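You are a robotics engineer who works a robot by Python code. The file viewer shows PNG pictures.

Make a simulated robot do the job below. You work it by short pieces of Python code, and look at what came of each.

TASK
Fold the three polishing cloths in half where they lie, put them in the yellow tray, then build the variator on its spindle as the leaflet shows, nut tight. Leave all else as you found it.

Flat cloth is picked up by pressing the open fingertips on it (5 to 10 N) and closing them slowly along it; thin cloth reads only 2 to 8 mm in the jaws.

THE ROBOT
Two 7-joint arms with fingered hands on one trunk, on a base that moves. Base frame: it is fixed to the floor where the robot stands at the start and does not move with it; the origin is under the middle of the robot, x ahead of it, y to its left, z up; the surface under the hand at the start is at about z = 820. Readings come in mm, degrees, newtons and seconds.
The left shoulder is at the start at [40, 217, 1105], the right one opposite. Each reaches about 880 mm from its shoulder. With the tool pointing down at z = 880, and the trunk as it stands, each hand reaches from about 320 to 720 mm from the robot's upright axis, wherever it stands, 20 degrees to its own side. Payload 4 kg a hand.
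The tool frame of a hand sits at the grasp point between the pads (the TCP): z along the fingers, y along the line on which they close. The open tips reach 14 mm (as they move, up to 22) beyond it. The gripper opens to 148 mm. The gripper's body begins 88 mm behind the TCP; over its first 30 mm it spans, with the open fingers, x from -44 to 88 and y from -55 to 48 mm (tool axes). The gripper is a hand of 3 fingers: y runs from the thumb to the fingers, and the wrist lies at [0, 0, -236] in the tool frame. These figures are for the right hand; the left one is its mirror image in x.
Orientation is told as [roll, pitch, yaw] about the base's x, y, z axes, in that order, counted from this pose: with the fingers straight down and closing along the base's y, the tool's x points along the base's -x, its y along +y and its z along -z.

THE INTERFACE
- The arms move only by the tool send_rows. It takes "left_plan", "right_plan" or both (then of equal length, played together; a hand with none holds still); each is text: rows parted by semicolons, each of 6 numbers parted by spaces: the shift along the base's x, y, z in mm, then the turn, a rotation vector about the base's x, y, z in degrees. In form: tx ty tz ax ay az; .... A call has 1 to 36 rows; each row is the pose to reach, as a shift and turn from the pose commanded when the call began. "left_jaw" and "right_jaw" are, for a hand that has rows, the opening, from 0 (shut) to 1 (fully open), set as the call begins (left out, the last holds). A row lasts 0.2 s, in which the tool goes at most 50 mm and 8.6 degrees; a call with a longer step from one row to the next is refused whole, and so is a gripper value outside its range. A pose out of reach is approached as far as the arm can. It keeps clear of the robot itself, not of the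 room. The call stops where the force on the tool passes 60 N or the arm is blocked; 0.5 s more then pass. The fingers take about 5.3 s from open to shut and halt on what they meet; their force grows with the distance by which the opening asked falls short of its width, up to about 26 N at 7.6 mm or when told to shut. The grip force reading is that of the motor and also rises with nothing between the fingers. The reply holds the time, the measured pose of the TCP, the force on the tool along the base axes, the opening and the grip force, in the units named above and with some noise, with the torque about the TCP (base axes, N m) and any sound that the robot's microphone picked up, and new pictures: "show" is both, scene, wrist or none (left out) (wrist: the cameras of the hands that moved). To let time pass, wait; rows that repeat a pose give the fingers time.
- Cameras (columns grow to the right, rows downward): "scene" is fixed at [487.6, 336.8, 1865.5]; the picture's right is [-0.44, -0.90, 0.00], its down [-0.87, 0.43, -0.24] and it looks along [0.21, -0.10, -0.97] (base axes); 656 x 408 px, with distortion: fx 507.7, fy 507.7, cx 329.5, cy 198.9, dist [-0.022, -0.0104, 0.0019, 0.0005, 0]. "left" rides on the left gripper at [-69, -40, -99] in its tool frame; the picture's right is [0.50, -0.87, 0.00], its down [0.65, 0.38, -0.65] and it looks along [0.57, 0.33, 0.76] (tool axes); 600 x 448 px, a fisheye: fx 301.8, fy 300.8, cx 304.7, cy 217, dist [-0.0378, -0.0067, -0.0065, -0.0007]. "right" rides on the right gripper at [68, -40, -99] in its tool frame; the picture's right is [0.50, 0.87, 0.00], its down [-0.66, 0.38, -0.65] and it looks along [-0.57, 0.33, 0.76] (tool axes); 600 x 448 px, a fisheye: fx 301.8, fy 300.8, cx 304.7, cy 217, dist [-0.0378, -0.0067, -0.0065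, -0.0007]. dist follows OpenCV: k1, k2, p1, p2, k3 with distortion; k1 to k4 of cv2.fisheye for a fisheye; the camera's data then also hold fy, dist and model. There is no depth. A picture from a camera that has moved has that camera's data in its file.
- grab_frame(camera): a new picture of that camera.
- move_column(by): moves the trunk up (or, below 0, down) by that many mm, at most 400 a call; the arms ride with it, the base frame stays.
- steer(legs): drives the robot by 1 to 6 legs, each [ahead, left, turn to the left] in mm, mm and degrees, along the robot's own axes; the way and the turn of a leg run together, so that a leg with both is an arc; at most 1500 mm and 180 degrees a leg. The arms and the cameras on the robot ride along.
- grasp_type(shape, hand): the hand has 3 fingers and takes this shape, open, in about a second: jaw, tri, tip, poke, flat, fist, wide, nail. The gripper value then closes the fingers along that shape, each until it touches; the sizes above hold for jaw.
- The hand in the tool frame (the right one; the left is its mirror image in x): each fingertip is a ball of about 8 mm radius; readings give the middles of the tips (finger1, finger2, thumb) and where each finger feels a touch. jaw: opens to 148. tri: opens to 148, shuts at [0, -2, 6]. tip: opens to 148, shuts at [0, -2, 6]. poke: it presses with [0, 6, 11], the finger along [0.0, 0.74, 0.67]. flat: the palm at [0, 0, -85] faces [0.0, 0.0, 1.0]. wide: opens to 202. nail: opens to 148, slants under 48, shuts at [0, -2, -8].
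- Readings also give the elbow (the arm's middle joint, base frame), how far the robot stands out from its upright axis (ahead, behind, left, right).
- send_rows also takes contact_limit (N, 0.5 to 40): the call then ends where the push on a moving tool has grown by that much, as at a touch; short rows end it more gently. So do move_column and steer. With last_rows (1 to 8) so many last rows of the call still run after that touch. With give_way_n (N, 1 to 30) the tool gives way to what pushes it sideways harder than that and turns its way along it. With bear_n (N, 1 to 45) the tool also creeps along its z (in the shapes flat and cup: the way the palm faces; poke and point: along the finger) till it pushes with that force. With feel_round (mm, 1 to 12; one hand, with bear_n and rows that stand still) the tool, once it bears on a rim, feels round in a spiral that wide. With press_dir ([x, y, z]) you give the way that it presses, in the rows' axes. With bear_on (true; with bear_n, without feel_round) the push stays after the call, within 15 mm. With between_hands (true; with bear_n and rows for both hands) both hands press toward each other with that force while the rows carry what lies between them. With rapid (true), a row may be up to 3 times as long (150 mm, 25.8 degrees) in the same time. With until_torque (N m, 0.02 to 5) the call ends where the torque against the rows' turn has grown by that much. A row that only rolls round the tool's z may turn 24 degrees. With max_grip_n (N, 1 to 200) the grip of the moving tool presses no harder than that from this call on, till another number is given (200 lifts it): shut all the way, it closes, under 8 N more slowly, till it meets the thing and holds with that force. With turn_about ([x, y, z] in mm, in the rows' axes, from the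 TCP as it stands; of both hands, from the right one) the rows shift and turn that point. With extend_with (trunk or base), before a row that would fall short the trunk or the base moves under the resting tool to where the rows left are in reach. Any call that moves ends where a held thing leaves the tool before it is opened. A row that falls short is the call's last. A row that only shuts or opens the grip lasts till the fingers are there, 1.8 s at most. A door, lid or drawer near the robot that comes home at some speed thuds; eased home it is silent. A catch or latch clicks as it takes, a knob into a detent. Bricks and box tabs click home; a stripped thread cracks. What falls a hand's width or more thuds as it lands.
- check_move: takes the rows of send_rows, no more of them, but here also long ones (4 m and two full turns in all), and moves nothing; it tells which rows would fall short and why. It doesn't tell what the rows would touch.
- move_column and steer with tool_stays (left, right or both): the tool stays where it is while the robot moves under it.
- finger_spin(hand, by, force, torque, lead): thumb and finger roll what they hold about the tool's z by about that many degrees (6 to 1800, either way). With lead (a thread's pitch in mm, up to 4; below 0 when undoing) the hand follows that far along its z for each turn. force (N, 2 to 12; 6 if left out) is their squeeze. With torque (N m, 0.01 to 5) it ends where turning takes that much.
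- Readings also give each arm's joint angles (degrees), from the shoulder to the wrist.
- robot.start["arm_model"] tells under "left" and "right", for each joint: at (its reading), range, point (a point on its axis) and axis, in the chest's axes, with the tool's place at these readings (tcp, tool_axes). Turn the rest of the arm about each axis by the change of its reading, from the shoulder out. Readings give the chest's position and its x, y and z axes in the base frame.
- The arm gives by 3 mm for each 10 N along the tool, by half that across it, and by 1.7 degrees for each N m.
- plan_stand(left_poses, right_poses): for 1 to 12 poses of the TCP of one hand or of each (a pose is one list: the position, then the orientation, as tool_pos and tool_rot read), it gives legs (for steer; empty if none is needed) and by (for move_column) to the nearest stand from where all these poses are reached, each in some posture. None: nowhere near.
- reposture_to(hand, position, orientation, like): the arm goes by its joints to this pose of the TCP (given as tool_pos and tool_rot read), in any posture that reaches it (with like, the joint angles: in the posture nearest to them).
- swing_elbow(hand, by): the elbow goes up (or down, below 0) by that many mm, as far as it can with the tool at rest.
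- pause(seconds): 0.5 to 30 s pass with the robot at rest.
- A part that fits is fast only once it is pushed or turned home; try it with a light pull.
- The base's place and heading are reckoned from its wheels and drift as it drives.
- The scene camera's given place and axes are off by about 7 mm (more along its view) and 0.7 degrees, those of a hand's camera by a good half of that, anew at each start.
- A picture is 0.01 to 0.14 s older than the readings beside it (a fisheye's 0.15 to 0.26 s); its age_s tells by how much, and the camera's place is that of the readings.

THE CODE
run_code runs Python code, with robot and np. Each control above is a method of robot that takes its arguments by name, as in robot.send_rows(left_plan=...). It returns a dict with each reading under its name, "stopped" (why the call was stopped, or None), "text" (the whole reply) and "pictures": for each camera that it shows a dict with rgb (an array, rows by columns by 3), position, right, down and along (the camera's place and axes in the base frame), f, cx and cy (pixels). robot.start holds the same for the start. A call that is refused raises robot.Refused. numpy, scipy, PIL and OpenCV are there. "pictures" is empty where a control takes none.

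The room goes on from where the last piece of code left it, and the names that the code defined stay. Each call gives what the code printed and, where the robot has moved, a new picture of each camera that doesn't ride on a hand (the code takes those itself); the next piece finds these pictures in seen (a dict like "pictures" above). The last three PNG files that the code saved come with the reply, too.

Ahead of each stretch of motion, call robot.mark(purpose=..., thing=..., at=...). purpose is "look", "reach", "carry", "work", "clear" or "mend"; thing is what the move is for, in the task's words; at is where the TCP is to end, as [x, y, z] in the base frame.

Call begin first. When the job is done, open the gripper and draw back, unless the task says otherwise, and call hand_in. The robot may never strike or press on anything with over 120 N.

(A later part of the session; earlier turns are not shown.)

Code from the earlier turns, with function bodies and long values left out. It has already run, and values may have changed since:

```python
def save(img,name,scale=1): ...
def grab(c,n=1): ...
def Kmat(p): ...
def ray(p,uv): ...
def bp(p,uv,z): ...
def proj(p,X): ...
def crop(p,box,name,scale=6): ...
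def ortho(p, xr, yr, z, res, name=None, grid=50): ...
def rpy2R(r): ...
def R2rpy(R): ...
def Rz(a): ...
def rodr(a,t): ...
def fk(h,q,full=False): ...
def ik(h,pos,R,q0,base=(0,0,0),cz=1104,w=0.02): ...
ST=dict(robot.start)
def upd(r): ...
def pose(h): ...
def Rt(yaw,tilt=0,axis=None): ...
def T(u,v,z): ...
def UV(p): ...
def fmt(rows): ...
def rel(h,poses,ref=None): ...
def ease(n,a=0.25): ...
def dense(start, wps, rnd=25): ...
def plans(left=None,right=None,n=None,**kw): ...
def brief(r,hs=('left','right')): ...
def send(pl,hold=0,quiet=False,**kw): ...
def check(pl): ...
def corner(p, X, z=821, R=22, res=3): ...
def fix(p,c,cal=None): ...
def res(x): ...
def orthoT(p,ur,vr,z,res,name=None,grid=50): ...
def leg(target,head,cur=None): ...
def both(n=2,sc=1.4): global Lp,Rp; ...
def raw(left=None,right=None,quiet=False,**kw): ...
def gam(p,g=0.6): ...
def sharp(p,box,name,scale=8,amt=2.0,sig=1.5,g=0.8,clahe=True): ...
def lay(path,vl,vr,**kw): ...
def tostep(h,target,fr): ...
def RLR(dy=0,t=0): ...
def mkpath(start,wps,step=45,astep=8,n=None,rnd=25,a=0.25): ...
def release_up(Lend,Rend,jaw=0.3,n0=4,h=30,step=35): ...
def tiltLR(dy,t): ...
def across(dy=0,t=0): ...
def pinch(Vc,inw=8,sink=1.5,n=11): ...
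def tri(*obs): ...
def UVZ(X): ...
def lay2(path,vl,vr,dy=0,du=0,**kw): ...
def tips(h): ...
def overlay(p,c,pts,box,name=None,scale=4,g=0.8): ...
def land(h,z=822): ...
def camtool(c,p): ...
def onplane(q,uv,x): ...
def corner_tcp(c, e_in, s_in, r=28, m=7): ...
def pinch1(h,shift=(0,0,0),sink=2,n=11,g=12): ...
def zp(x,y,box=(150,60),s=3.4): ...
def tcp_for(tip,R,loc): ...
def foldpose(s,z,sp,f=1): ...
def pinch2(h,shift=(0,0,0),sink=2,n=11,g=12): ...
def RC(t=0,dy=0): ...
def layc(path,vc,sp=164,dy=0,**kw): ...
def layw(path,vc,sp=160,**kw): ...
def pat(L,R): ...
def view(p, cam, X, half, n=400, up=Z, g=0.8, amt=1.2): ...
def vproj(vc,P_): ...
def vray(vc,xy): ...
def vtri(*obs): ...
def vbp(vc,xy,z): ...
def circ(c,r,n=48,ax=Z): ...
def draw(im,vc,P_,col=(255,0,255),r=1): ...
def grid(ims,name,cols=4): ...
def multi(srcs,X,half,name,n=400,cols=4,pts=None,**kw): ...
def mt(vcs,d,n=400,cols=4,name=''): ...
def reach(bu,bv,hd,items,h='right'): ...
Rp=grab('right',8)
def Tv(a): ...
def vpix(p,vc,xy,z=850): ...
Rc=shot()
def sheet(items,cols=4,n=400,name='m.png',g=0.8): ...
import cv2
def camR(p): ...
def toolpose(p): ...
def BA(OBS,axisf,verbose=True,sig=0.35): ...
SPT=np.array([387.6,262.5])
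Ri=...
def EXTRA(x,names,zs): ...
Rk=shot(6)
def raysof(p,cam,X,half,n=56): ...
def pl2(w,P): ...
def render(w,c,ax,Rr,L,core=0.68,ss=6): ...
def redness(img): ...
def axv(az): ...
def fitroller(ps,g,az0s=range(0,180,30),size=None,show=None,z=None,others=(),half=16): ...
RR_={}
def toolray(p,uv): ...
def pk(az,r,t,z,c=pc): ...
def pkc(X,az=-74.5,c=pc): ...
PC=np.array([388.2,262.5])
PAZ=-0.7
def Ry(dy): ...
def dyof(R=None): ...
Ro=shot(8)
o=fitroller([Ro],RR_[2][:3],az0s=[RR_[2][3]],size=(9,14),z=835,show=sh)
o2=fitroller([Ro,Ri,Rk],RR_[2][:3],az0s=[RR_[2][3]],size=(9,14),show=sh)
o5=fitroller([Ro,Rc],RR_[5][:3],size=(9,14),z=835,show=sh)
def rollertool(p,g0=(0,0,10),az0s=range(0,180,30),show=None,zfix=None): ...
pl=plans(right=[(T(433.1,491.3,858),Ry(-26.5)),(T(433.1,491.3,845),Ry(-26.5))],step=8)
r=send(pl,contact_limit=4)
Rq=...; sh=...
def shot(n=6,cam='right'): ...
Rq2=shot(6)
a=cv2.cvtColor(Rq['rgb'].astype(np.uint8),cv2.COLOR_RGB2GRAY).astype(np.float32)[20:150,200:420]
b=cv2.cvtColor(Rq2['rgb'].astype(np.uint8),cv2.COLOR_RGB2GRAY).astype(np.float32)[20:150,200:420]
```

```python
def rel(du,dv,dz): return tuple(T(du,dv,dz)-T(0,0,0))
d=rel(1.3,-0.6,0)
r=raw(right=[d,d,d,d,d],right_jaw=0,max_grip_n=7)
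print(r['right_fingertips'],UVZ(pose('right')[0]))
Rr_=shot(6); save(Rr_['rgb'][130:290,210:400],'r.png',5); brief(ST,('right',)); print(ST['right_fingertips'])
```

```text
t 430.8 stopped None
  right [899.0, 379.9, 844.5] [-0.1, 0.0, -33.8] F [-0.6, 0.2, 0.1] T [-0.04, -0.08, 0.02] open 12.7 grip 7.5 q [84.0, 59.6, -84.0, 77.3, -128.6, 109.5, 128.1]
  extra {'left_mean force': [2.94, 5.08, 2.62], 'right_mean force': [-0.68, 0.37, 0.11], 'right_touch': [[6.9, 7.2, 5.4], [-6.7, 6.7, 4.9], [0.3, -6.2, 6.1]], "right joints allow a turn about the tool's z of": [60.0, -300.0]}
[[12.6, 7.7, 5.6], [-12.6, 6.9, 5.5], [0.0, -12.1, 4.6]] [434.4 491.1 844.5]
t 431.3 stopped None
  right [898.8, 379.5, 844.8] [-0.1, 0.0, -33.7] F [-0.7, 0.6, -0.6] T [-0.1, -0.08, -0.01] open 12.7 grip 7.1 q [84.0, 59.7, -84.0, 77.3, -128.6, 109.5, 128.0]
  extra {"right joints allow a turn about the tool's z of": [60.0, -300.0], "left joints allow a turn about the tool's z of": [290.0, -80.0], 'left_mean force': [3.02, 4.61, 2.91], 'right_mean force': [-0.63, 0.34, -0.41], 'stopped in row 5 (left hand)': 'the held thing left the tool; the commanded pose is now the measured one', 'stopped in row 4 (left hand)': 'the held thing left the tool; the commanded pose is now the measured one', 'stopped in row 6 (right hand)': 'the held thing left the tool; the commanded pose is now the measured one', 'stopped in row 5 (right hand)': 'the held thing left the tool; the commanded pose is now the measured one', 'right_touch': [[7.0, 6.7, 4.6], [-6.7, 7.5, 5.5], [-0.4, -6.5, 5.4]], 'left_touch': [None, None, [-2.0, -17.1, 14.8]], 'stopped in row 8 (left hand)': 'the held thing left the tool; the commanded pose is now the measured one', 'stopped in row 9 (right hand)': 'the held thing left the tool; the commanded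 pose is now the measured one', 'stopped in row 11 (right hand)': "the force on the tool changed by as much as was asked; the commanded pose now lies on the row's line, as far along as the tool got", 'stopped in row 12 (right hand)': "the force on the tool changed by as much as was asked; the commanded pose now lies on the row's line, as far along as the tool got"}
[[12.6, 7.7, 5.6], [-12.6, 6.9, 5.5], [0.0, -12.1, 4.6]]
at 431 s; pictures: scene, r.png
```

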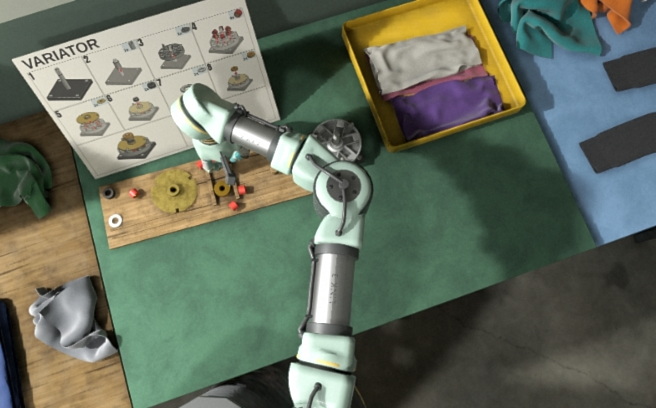

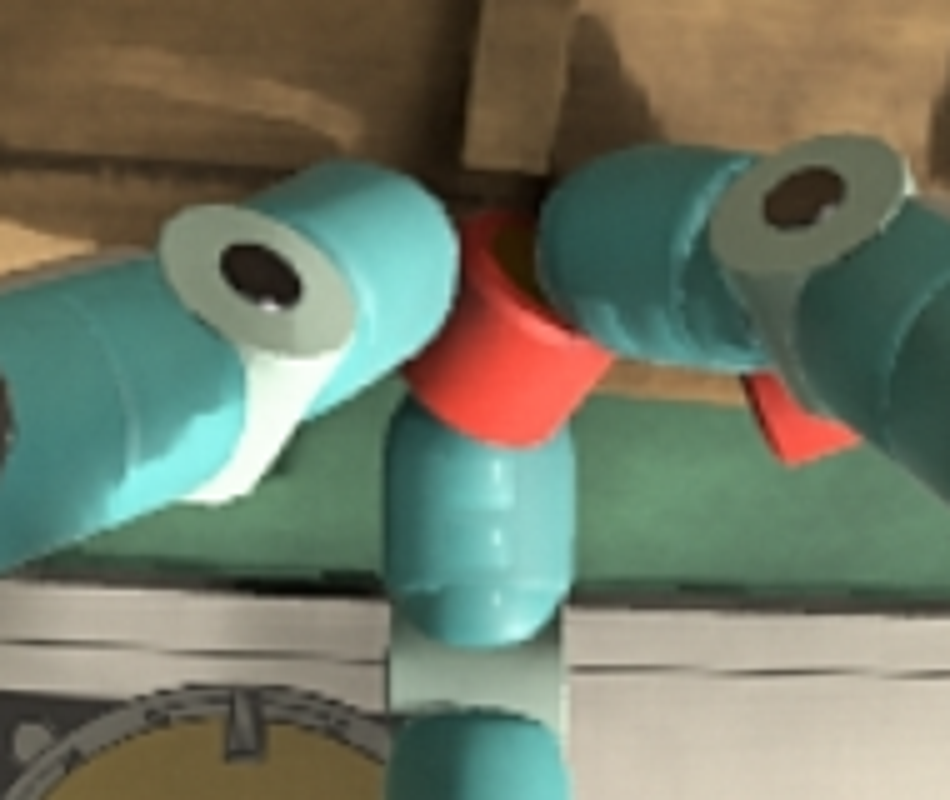

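```python
def pkt(az,r,t=0): a=np.radians(az+PAZ); return PC+r*np.array([np.cos(a),np.sin(a)])+t*np.array([-np.sin(a),np.cos(a)])
q=pkt(270,31); dy=PAZ
robot.mark(purpose='carry',thing='roller',at=list(map(float,T(q[0],q[1],867))))
p0=UVZ(pose('right')[0])
pl=plans(right=[(T(p0[0],p0[1],865),Ry(-26.5)),(T(425,450,915),Ry(-22)),(T(400,320,940),Ry(-8)),(T(q[0],q[1]+2,938),Ry(dy)),(T(q[0],q[1],882),Ry(dy))],step=28)
r=send(pl)
if not r['stopped']:
    Rs=shot(8); save(Rs['rgb'][90:330,170:440],'r.png',3.6); print(ST['right_fingertips'],ST['right_touch'],UVZ(pose('right')[0]),dyof())
```

```text
Traceback (most recent call last):
  File "code202", line 6, in <module>
    r=send(pl)
  File "code6", line 66, in send
    args[h+'_plan']=fmt(rel(h,ps))
                        ~~~^^^^^^
TypeError: rel() missing 1 required positional argument: 'dz'
at 431 s; pictures: none, as the robot has not moved
```

```python
from scipy.spatial.transform import Rotation as Rot_
def dT(du,dv,dz): return tuple(T(du,dv,dz)-T(0,0,0))
def rel(h,ps):
    P0,R0=pose(h)
    return [np.concatenate([np.asarray(p)-P0,np.degrees(Rot_.from_matrix(R@R0.T).as_rotvec())]) for p,R in ps]
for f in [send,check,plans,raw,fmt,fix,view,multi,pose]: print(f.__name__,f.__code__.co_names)
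print(type(pl),pl.keys(),len(pl['right']),pl['right'][0])
print(fmt(rel('right',pl['right'])))
```

```text
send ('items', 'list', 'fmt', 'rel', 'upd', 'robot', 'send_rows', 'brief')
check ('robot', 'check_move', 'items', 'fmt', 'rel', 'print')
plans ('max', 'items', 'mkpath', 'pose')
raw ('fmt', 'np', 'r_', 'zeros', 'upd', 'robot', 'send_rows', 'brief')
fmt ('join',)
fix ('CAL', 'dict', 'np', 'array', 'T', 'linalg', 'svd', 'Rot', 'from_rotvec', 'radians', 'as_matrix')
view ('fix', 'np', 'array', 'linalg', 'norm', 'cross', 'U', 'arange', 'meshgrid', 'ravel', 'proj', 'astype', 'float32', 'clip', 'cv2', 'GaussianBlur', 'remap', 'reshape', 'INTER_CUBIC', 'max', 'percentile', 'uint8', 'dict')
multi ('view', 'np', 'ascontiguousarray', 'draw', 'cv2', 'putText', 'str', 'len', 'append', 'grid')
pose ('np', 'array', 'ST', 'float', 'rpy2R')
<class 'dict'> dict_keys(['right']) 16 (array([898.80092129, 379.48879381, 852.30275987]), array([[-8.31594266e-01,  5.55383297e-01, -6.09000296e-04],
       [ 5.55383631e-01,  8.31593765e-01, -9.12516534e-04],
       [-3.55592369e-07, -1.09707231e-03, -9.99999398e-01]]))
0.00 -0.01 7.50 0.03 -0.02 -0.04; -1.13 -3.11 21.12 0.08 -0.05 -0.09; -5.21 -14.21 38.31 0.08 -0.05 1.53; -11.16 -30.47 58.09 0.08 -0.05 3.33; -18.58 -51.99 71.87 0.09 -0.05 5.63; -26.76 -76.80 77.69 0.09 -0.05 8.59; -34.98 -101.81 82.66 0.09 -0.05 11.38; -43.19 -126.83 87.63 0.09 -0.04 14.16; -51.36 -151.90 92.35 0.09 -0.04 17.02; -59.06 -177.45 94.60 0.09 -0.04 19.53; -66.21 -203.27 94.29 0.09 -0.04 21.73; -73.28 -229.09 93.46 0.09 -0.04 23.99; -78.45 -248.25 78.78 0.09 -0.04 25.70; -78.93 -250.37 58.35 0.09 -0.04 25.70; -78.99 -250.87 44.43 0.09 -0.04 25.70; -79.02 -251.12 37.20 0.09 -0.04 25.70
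at 431 s; pictures: none, as the robot has not moved
```

```python
r=send(pl)
if not r['stopped']:
    Rs=shot(8); save(Rs['rgb'][90:330,170:440],'r.png',3.6); print(ST['right_fingertips'],ST['right_touch'],UVZ(pose('right')[0]),dyof())
```

```text
t 435.1 stopped None
  right [819.9, 128.1, 882.0] [0.2, 0.3, -8.0] F [-0.8, 0.4, 0.2] T [-0.08, -0.11, 0.01] open 13.2 grip 6.9 q [96.8, 86.6, -94.1, 74.7, -127.4, 113.4, 70.9]
  extra {'right_touch': [[7.1, 7.4, 5.9], [-7.6, 7.1, 5.4], [0.3, -6.1, 6.1]], "right joints allow a turn about the tool's z of": [100.0, -240.0]}
[[13.7, 7.2, 5.3], [-13.3, 8.0, 5.3], [0.3, -10.9, 4.8]] [[6.6, 8.5, 4.2], [-6.4, 7.2, 4.7], [0.1, -5.8, 5.8]] [388.2 231.3 882. ] -0.7010471970194345
at 436 s; pictures: scene, r.png
```

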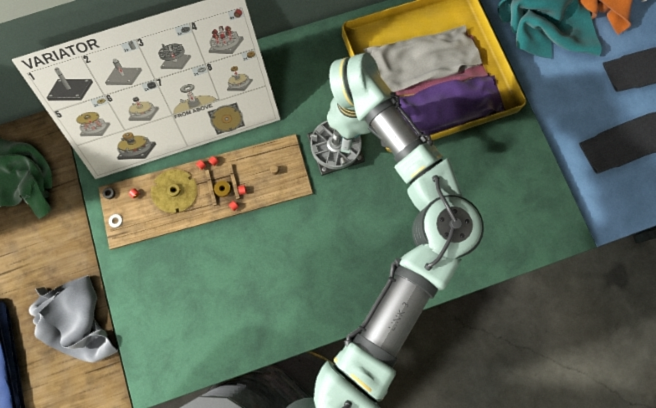

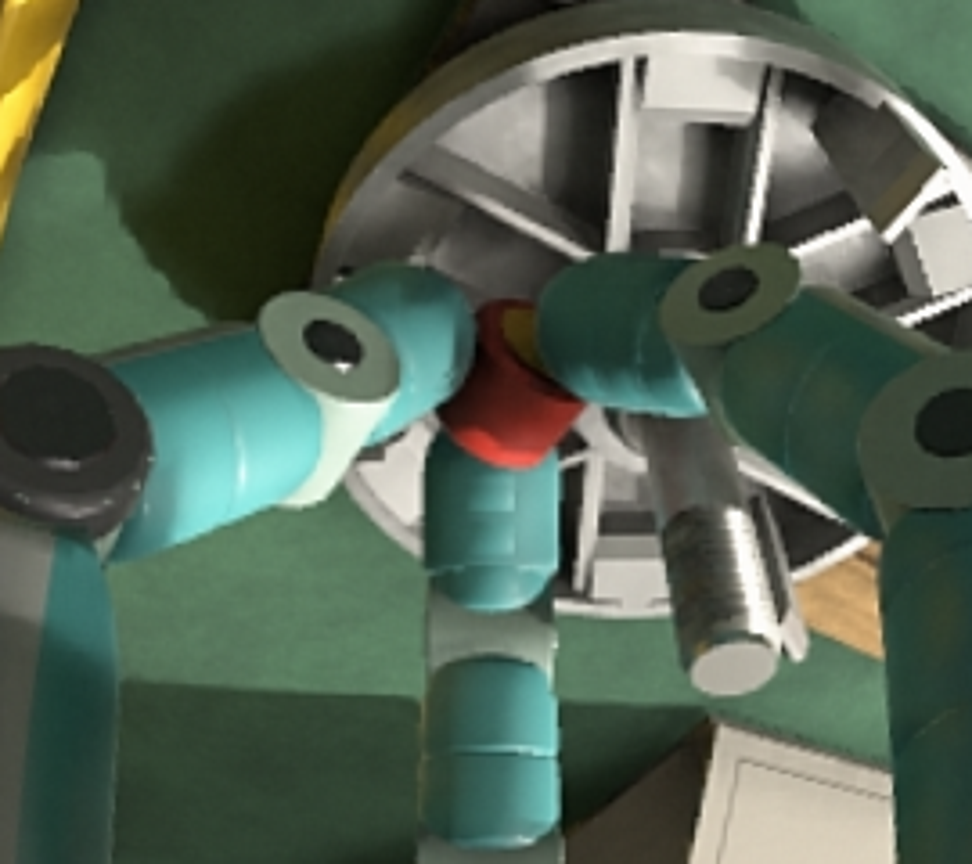

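```python
from scipy.ndimage import map_coordinates
def wallpts(pc_,paz,zw=851,tw=9.65,rs=np.arange(21,49,1.5)):
    out=[]
    for k in range(6):
        a=np.radians(30+60*k+paz); e=np.array([np.cos(a),np.sin(a)]); n=np.array([-e[1],e[0]])
        for s in (1,-1): out.append(np.array([T(*(pc_+r_*e+s*tw*n),zw) for r_ in rs]))
    return np.array(out)
def pulleyov(p,pc_=None,paz=None,zw=851,name='m.png',extra=None,tw=9.65,half=60):
    pc_=PC if pc_ is None else pc_; paz=PAZ if paz is None else paz
    im,vc=view(p,'right',T(pc_[0],pc_[1],855),half,1000,amt=0.8,g=0.7); im=np.ascontiguousarray(im)
    draw(im,vc,wallpts(pc_,paz,zw,tw).reshape(-1,3),(255,0,255),2)
    draw(im,vc,circ(T(pc_[0],pc_[1],852.5),53,120),(0,255,0),1)
    draw(im,vc,circ(T(SPT[0],SPT[1],907.5),5,30),(0,255,0),1)
    if extra is not None: draw(im,vc,extra,(0,255,255),1)
    save(im,name); return vc
def rollerwire(c,ax):
    return np.vstack([circ(c+s*ax*7,8.7,40,ax) for s in (1,-1)])
P_,Rw=toolpose(Rs)
vc=pulleyov(Rs,extra=rollerwire(P_+Rw@np.array([0,2.7,9.6]),Rw[:,0]))
sh=[]; o=rollertool(Rs,(0,2.7,9.6),[0],sh); print(o); grid(sh,'o1.png',1)
print(np.round(Rw.T@(Tv(o[0])-P_),1))
```

```text
(array([3.88469567e+02, 2.36047072e+02, 8.72168401e+02, 1.78115056e-01]), array([ 9.22, 13.83]), np.float64(22.4))
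[0.1 4.7 9.6]
at 436 s; pictures: m.png, o1.png
```

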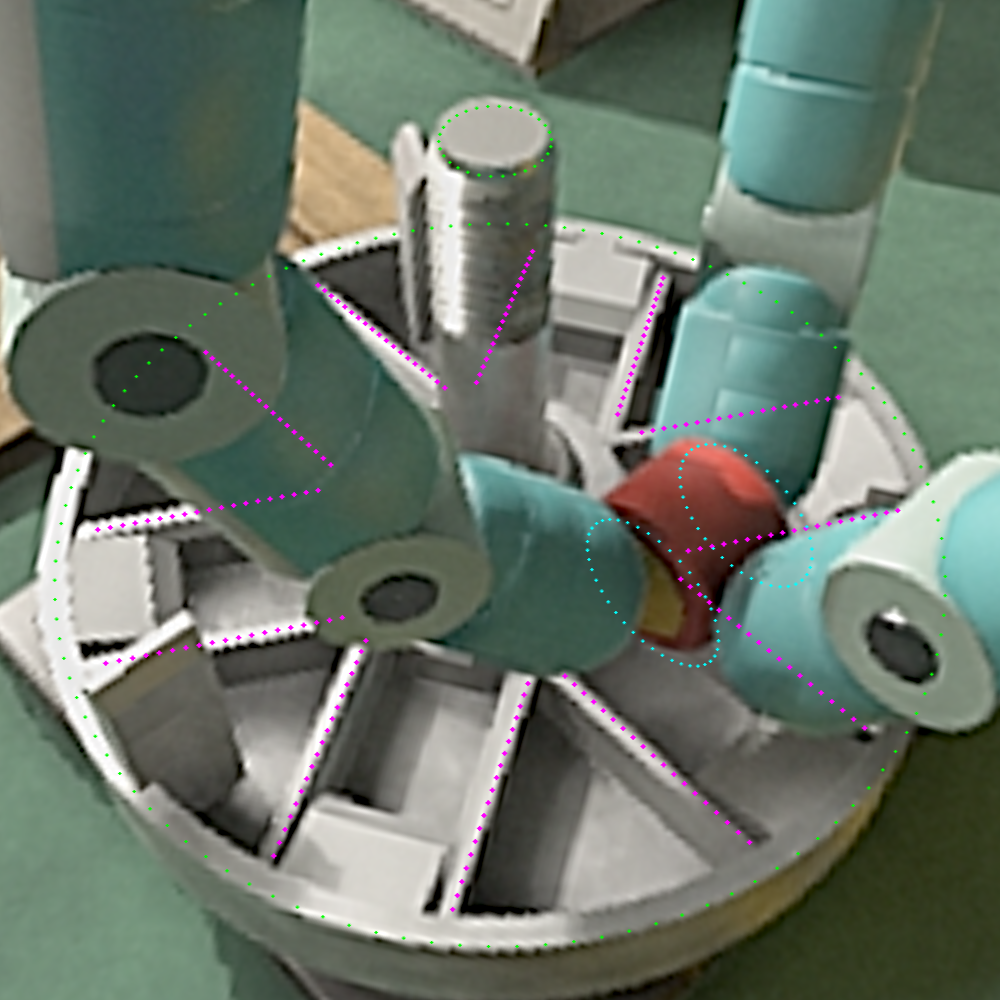

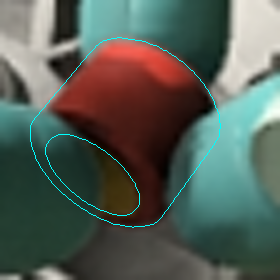

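```python
q=pkt(270,32.9)+np.array([0.2,0])
pl=plans(right=[(T(q[0],q[1],872),Ry(dy)),(T(q[0],q[1],865.3),Ry(dy))],step=4)
r=send(pl,contact_limit=3)
Rs2=shot(6); save(Rs2['rgb'][90:330,170:440],'r.png',3.6); print(UVZ(pose('right')[0]),ST['right_ft_force'])
```

```text
t 437.6 stopped stopped in row 6 (right hand): the force on the tool changed by as much as was asked; the commanded pose now lies on the row's line, as far along as the tool got
  right [820.1, 126.5, 867.7] [0.0, -0.1, -7.9] F [-1.0, 0.4, 1.3] T [-0.01, -0.09, 0.0] open 12.3 grip 7.1 q [94.6, 86.9, -94.5, 74.9, -124.9, 109.3, 72.9]
  extra {'right_touch': [[7.0, 8.2, 5.4], [-6.7, 7.2, 4.7], [0.2, -7.3, 8.0]], "right joints allow a turn about the tool's z of": [100.0, -240.0], 'stopped in row 6 (right hand)': "the force on the tool changed by as much as was asked; the commanded pose now lies on the row's line, as far along as the tool got"}
[388.4 229.7 867.8] [-0.7, 0.1, 1.2]
at 438 s; pictures: scene, r.png
```

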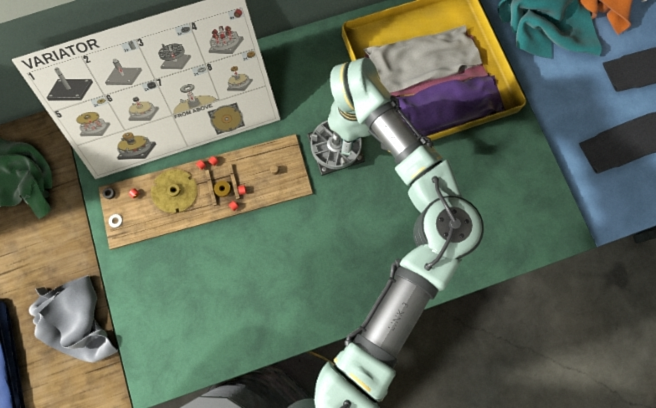

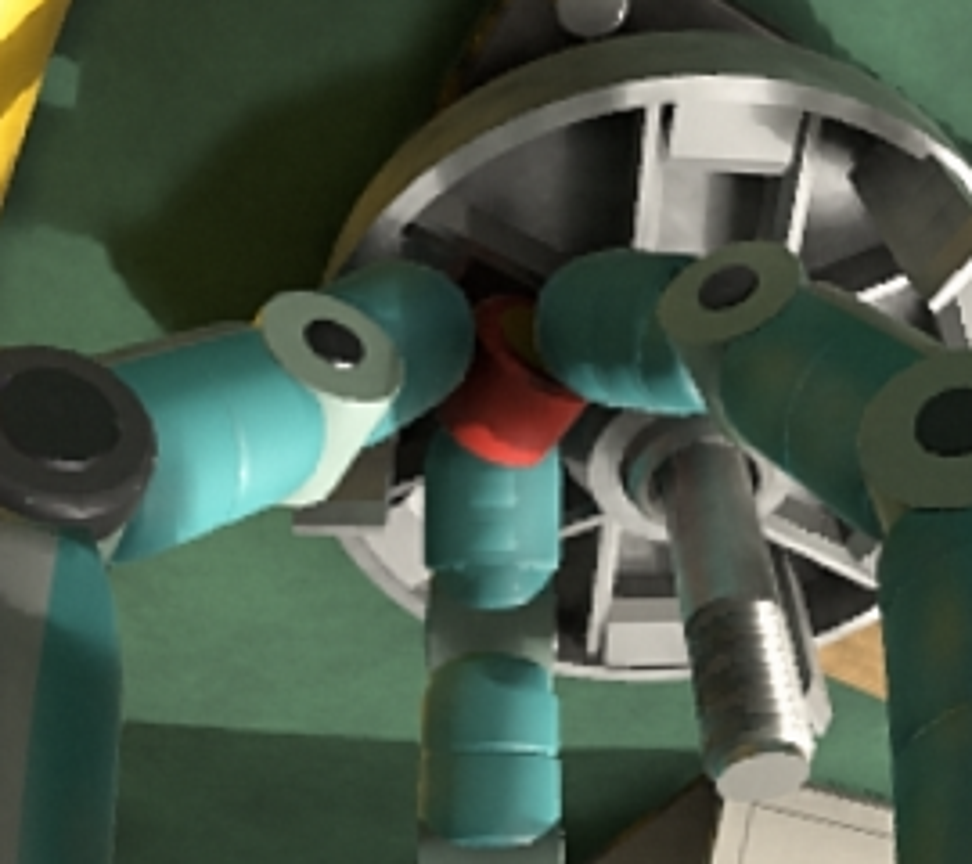

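```python
robot.mark(purpose='clear',thing='roller',at=list(map(float,T(q[0],q[1],930))))
r=raw(right=[(0,0,0.5),(0,0,0.5),(0,0,0.8),(0,0,6),(0,0,22),(0,0,45),(0,0,60)],right_jaw=30/148)
Ru=shot(6); save(Ru['rgb'][40:330,150:470],'r.png',3)
```

```text
t 440.9 stopped None
  right [819.7, 126.2, 927.0] [0.1, -0.1, -8.0] F [-0.4, -0.3, -0.5] T [0.03, -0.07, -0.01] open 30.9 grip 0.0 q [101.3, 86.1, -90.2, 73.9, -136.3, 125.2, 63.7]
  extra {"right joints allow a turn about the tool's z of": [110.0, -230.0]}
at 441 s; pictures: scene, r.png
```

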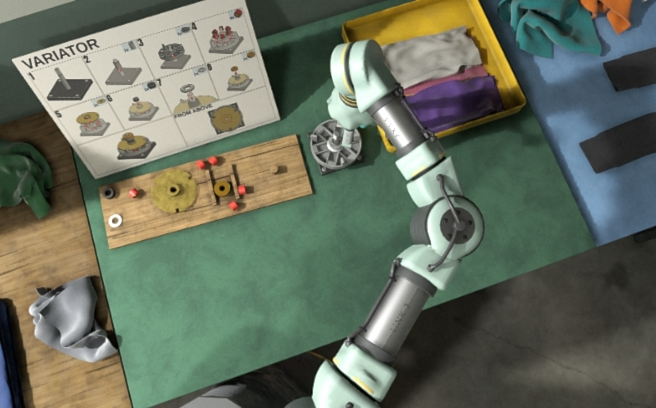

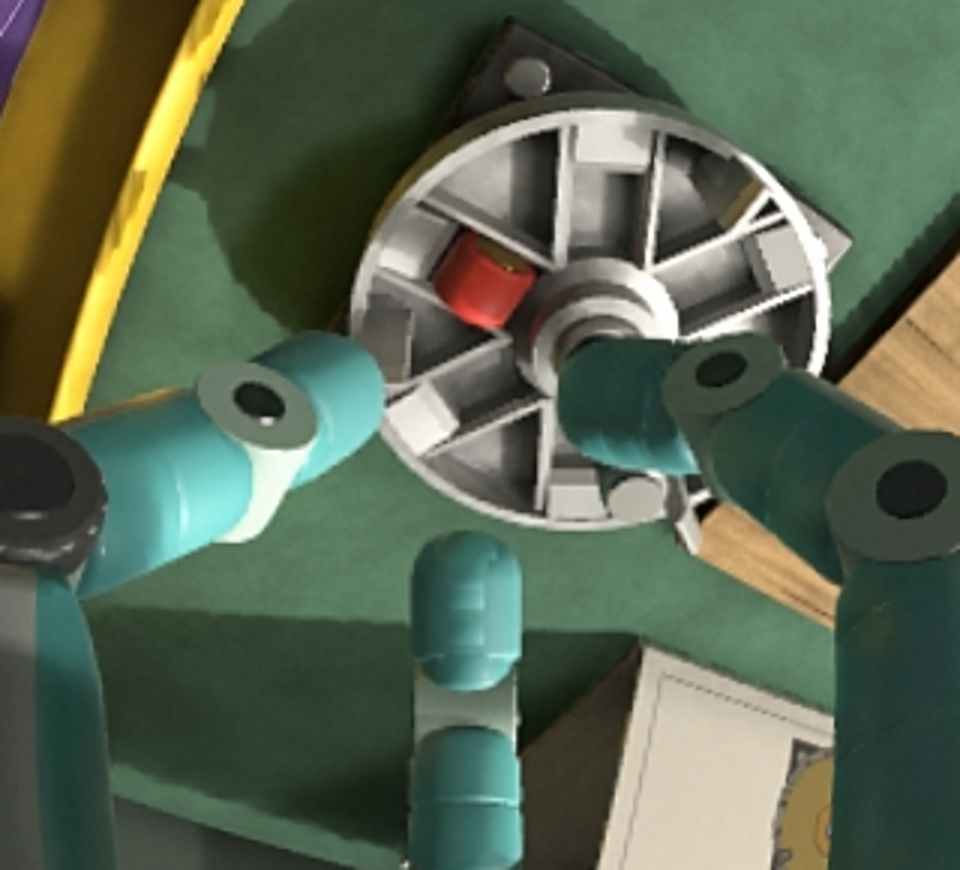

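```python
sh=[]
for z in (847,850,853):
    o=fitroller([Ru],list(pkt(270,28.7))+[z],az0s=[0],size=(8.8,13.8),z=z,show=sh); print(z,np.round(o[0][:2]-PC,1),np.round(o[0][3],1),o[2])
OFFS={'thumb':-90,'F':30,'N':150}
def hover(g,dy,via,z=866,op=28):
    robot.mark(purpose='reach',thing='roller',at=list(map(float,T(g[0],g[1],845))))
    pl=plans(right=via+[(T(g[0],g[1],z+14),Ry(dy)),(T(g[0],g[1],z),Ry(dy))],step=32)
    r=send(pl,right_jaw=op/148)
    return shot(8)
g=np.array([435.3,523.2,834.5,119.5])
Rv=hover(g,-0.5,[(T(395,300,930),Ry(-0.5)),(T(430,490,900),Ry(-0.5))])
save(Rv['rgb'][40:330,130:490],'r.png',2.7)
sh=[]
o3=fitroller([Rv],g[:3],az0s=[119],size=(8.8,13.8),z=834.5,show=sh,others=[(436,550.5,834.5,117)]); print(o3)
grid(sh,'m.png',3)
orthoT(fix(Rv,'right'),(390,470),(480,580),834,9,'o2.png',10)
```

```text
847 [  0.6 -27.3] 0.4 192.9
850 [ -0.6 -28.1] 0.4 164.6
853 [ -1.8 -28.9] 0.1 139.2
t 444.5 stopped None
  right [903.7, 412.5, 866.5] [-0.1, 0.0, -7.9] F [-0.7, -0.4, 0.0] T [0.04, -0.1, 0.02] open 27.9 grip 0.2 q [87.3, 55.9, -84.9, 76.5, -129.3, 112.7, 103.6]
  extra {"right joints allow a turn about the tool's z of": [90.0, -280.0]}
(array([435.87131939, 523.58848435, 834.5       , 121.3242022 ]), array([ 9.49, 13.96]), np.float64(35.7))
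at 445 s; pictures: scene, r.png, m.png, o2.png
```

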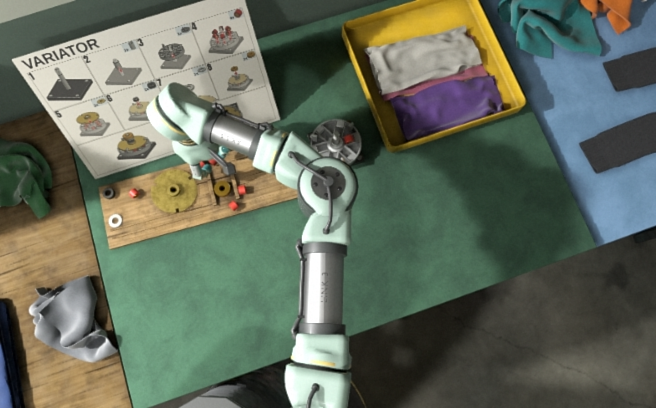

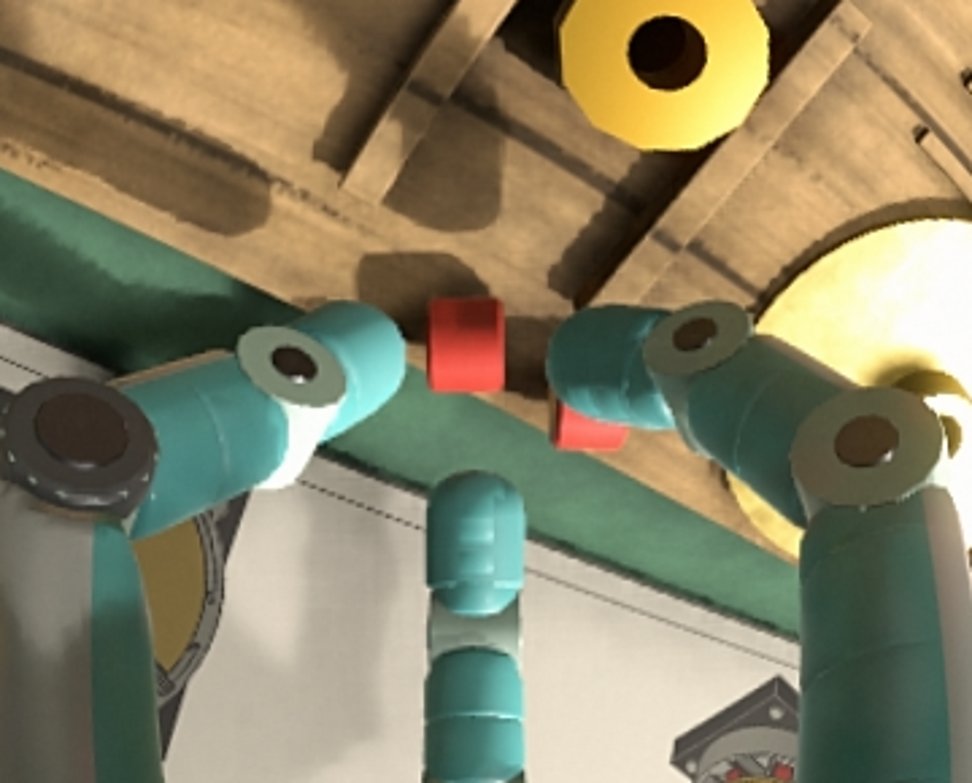

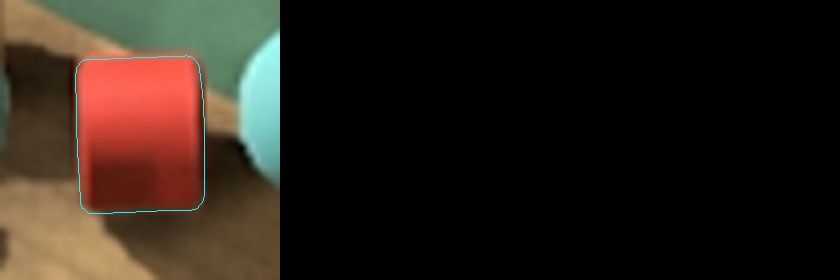

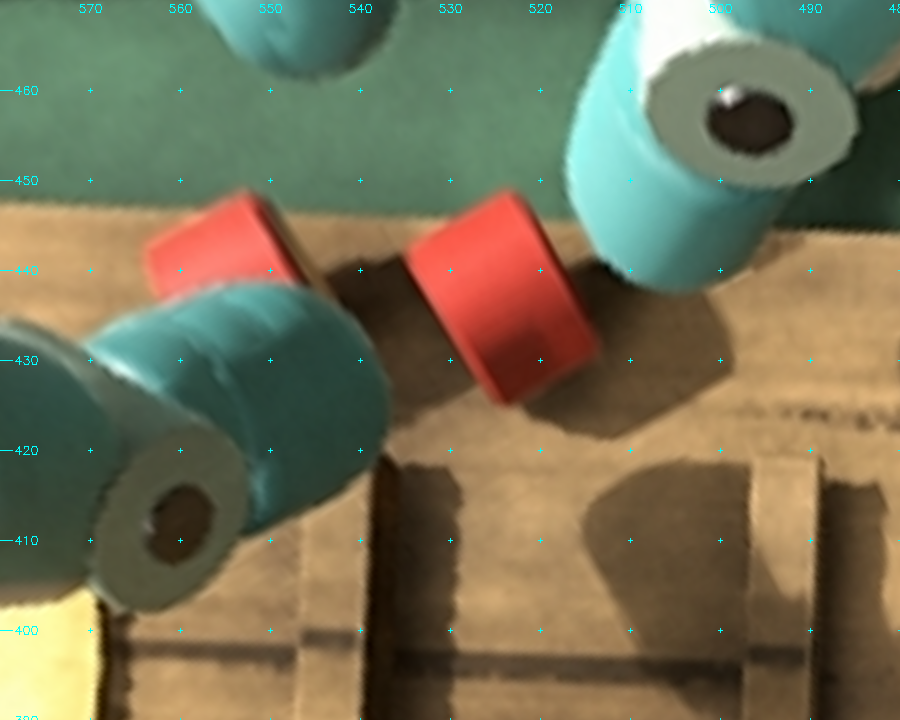

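```python
P_,Rw=toolpose(Rv); print(UVZ(P_),[np.round(np.ravel(proj(fix(Rv,'right'),P_+Rw@np.array([0,0,z]))),1) for z in (-10,6,32)])
def e2(a): return np.array([np.cos(np.radians(a)),np.sin(np.radians(a))])
def descend(c,phi,fing,z,dl=3,lat=0,op=24):
    dy=(phi-OFFS[fing]+90)%360-90
    q=np.array(c[:2])+dl*e2(phi)+lat*e2(phi+90)
    pl=plans(right=[(T(q[0],q[1],z+12),Ry(dy)),(T(q[0],q[1],z),Ry(dy))],step=7)
    r=send(pl,contact_limit=4,right_jaw=op/148)
    return r
r=descend(o3[0],31.3,'F',845.8,dl=3.2,lat=-0.9)
Rw_=shot(6); save(Rw_['rgb'][130:290,210:400],'r.png',5); print(UVZ(pose('right')[0]),ST['right_ft_force'],r.get('right_touch'))
```

```text
[435.4 524.2 866.2] [array([303.8, 221.2]), array([303.8, 196.9]), array([303.7, 166.3])]
t 446.6 stopped None
  right [907.5, 412.6, 847.5] [0.0, 0.1, -5.9] F [0.3, -0.3, 2.6] T [0.08, 0.04, -0.01] open 24.8 grip 0.0 q [84.9, 55.3, -84.6, 74.8, -128.6, 109.9, 102.0]
  extra {'right_touch': [[15.9, 12.5, 11.4], None, None], "right joints allow a turn about the tool's z of": [90.0, -280.0]}
[438.9 524.5 847.8] [0.6, -0.7, 3.8] [[15.9, 12.5, 11.4], None, None]
at 447 s; pictures: scene, r.png
```

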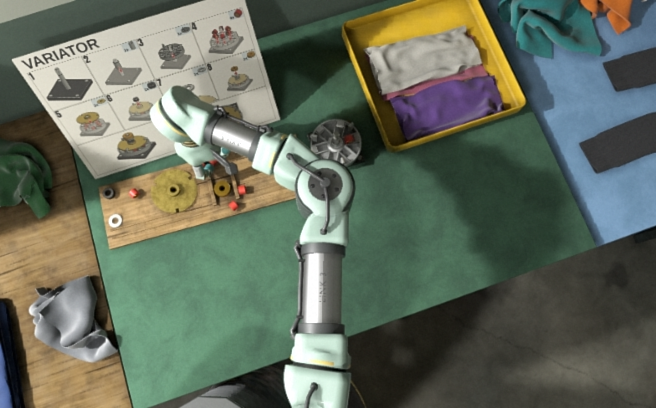

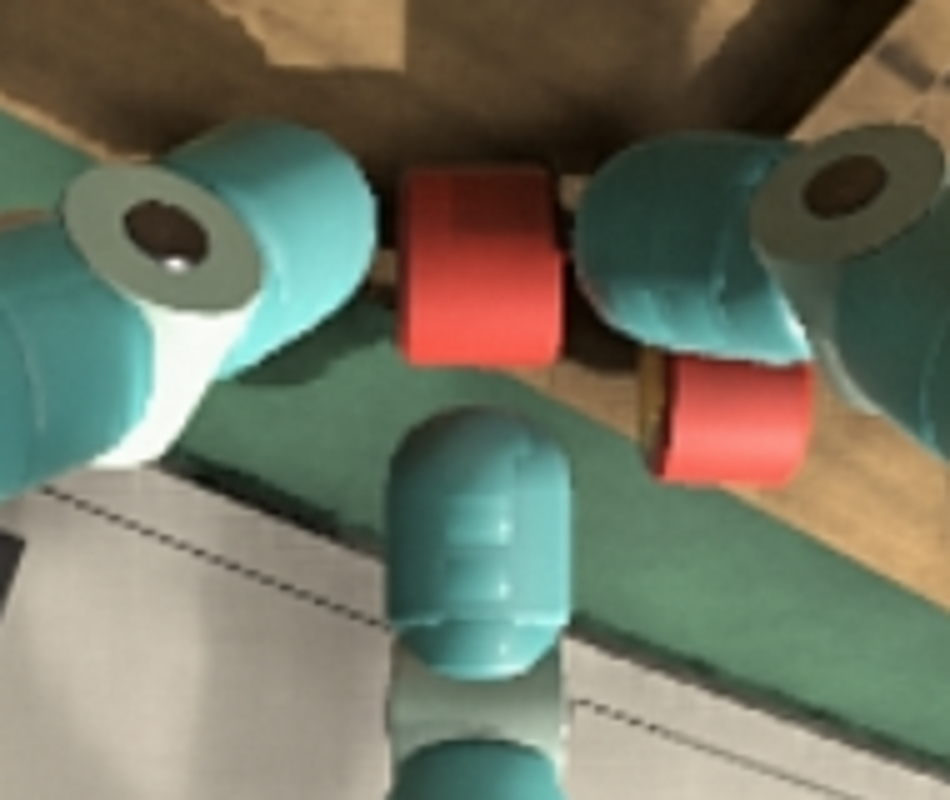

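```python
r=raw(right=[(0,0,0.5)]*5,right_jaw=0,max_grip_n=7)
Rx=shot(6); save(Rx['rgb'][130:290,210:400],'r.png',5); print(UVZ(pose('right')[0]),ST['right_ft_force'],ST['right_touch'],ST['right_fingertips'])
```

```text
t 448.9 stopped None
  right [907.3, 412.4, 845.8] [-0.1, 0.1, -5.9] F [0.2, -0.3, -0.1] T [0.06, 0.01, -0.02] open 15.5 grip 6.8 q [84.8, 55.3, -84.6, 75.0, -128.7, 109.8, 102.2]
  extra {'left_mean force': [3.21, 4.48, 2.55], 'right_mean force': [0.34, -0.09, 0.8], 'right_touch': [[9.4, 2.6, 6.0], [-4.3, 2.3, 6.9], [2.9, -10.5, 4.8]], "right joints allow a turn about the tool's z of": [90.0, -280.0]}
[438.7 524.3 846. ] [0.0, -0.2, -0.2] [[8.8, 2.5, 4.8], [-3.8, 2.8, 7.5], [3.4, -10.8, 5.5]] [[12.4, 6.8, 5.8], [-8.9, 6.3, 4.6], [-0.4, -15.5, 5.4]]
at 449 s; pictures: scene, r.png
```

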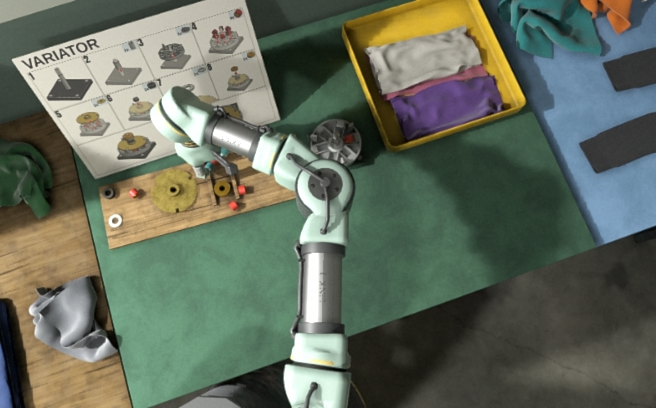

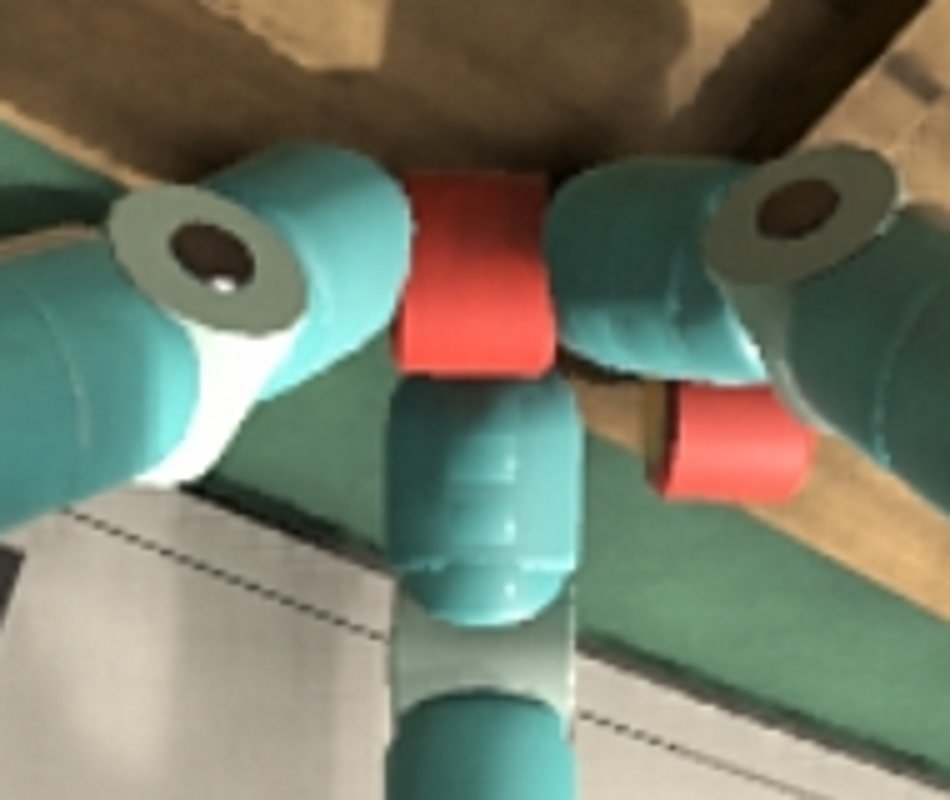

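```python
def inhand(p,fing,h=4.0,dl=4,show=None):
    P,Rw=toolpose(p); d={'thumb':np.array([0,-1,0.]),'F':np.array([-0.866,0.5,0]),'N':np.array([0.866,0.5,0])}[fing]
    X=P+Rw@(-d*dl+np.array([0,0,5.5+h])); phi=dyof(Rw)+OFFS[fing]
    o=fitroller([p],UVZ(X),az0s=[(phi+90)%180],size=(8.8,13.8),z=X[2],show=show)[0]
    dd=o[:2]-UVZ(P)[:2]
    return dict(dl=round(-dd@e2(phi),1),lat=round(dd@e2(phi+90),1),dang=round((o[3]-phi-90+90)%180-90,1),pos=np.round(o,1))
def carry(az,fing,via,z=884,dl=4.3):
    q=pkt(az,28.7+dl); dy=(az+PAZ-OFFS[fing]+90)%360-90
    robot.mark(purpose='carry',thing='roller',at=list(map(float,T(q[0],q[1],868))))
    p0=UVZ(pose('right')[0]); R0=pose('right')[1]
    pl=plans(right=[(T(p0[0],p0[1],868),R0)]+via+[(T(q[0],q[1],z+17),Ry(dy)),(T(q[0],q[1],z),Ry(dy))],step=28)
    r=send(pl); return r
r=carry(30,'F',[(T(432,480,900),Ry(0)),(T(420,330,905),Ry(-0.7))])
if not r['stopped']:
    Ry1=shot(8); sh=[]; print(inhand(Ry1,'F',show=sh),ST['right_touch'],UVZ(pose('right')[0])); 
    pulleyov(Ry1); grid(sh,'o1.png',1)
```

```text
t 452.5 stopped None
  right [854.9, 170.8, 883.9] [0.0, 0.1, -8.0] F [0.4, 0.0, -0.3] T [-0.01, 0.04, 0.0] open 14.1 grip 4.7 q [91.9, 79.8, -88.6, 71.8, -128.2, 114.0, 74.5]
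  extra {'right_touch': [[9.0, 1.8, 4.5], [-4.6, 3.5, 7.4], [3.2, -10.4, 5.7]], "right joints allow a turn about the tool's z of": [100.0, -250.0]}
{'dl': np.float64(-4.3), 'lat': np.float64(1.1), 'dang': np.float64(6.3), 'pos': array([421.1, 281.5, 873.9, 125.6])} [[8.9, 1.7, 5.6], [-4.5, 2.8, 7.0], [3.0, -10.9, 5.6]] [417.4 278.3 883.6]
at 453 s; pictures: scene, m.png, o1.png
```

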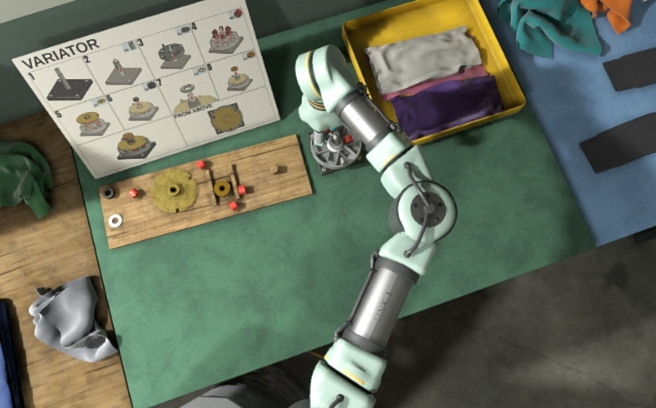

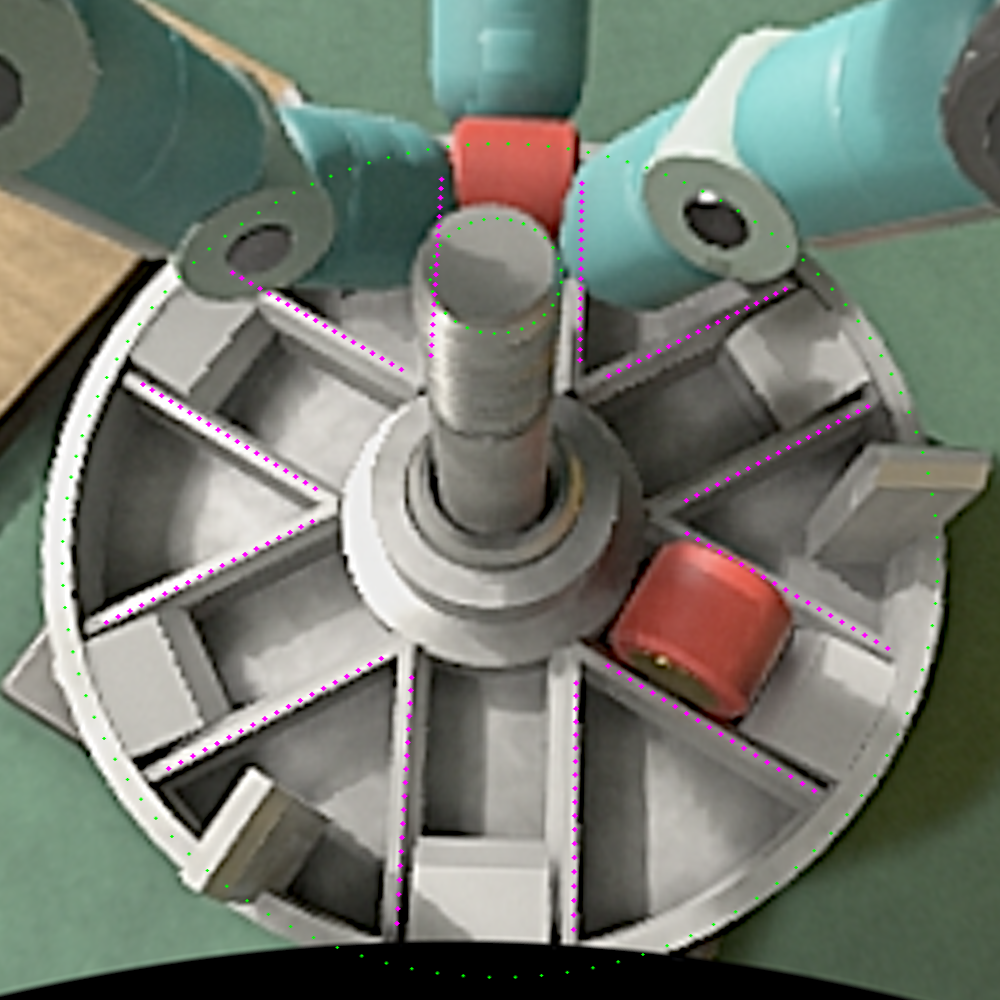

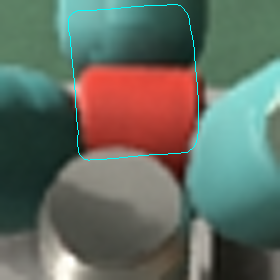

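```python
def lower(az,dlat,drad,z,ddy=0):
    p0=UVZ(pose('right')[0]); q=p0[:2]+dlat*e2(az+PAZ+90)+drad*e2(az+PAZ); dy=dyof()+ddy
    pl=plans(right=[(T(q[0],q[1],z+6),Ry(dy)),(T(q[0],q[1],z),Ry(dy))],step=4)
    return send(pl,contact_limit=3)
r=lower(30,2.0,-0.2,867.5)
Ry2=shot(6); pulleyov(Ry2); print(UVZ(pose('right')[0]),ST['right_ft_force'],ST['right_touch'])
```

```text
t 454.6 stopped None
  right [854.0, 172.6, 867.9] [0.0, 0.1, -8.0] F [-0.1, 0.0, 0.4] T [-0.05, -0.05, 0.03] open 14.3 grip 4.8 q [89.1, 80.0, -88.3, 72.5, -126.1, 110.5, 76.8]
  extra {'right_touch': [[9.2, 1.8, 4.9], [-4.8, 3.6, 7.2], [3.1, -11.8, 5.8]], "right joints allow a turn about the tool's z of": [90.0, -250.0]}
[416.  279.8 867.8] [-0.3, -0.3, 0.7] [[9.6, 1.3, 5.7], [-5.2, 3.5, 8.6], [2.9, -11.9, 6.0]]
at 455 s; pictures: scene, m.png
```

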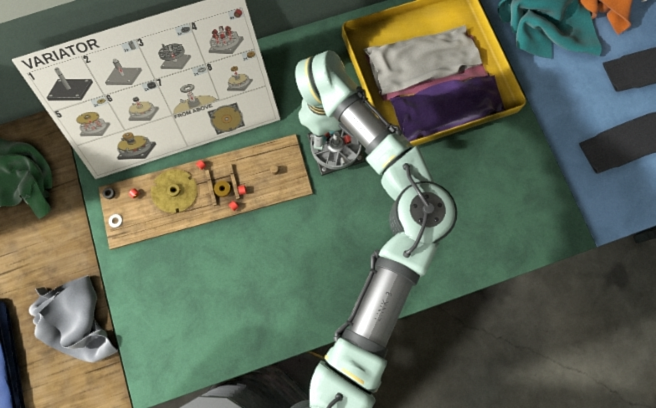

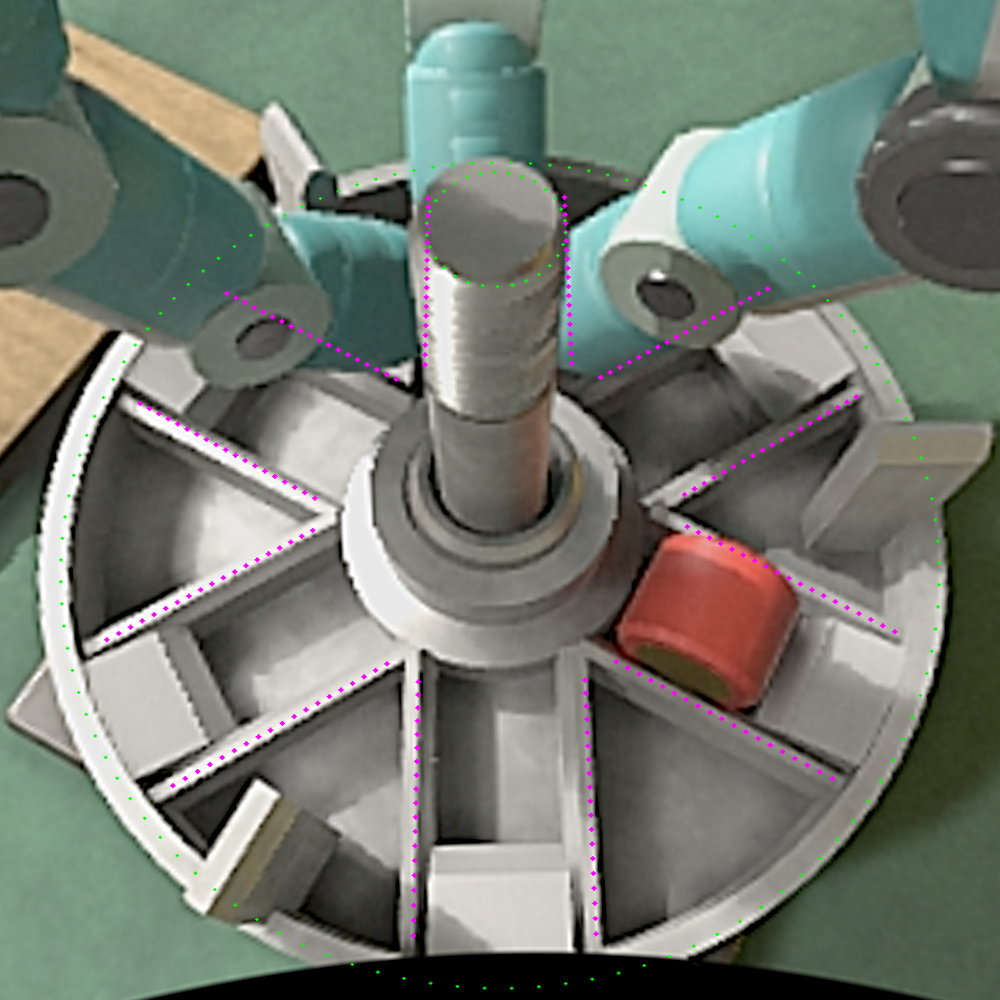

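```python
def release(zup=905,op=30):
    p0=UVZ(pose('right')[0]); robot.mark(purpose='clear',thing='roller',at=list(map(float,T(p0[0],p0[1],zup))))
    H=zup-p0[2]
    return raw(right=[(0,0,0.3),(0,0,0.5),(0,0,0.8),(0,0,6),(0,0,0.55*H),(0,0,H)],right_jaw=op/148)
r=release()
Ry3=shot(6); pulleyov(Ry3,name='o2.png')
```

```text
t 457.8 stopped None
  right [854.1, 172.7, 904.9] [0.0, 0.1, -8.0] F [0.4, -0.2, -0.8] T [0.03, 0.1, -0.02] open 31.8 grip 0.0 q [94.7, 79.6, -88.0, 72.0, -131.5, 119.0, 72.1]
  extra {"right joints allow a turn about the tool's z of": [100.0, -250.0]}
at 458 s; pictures: scene, o2.png
```

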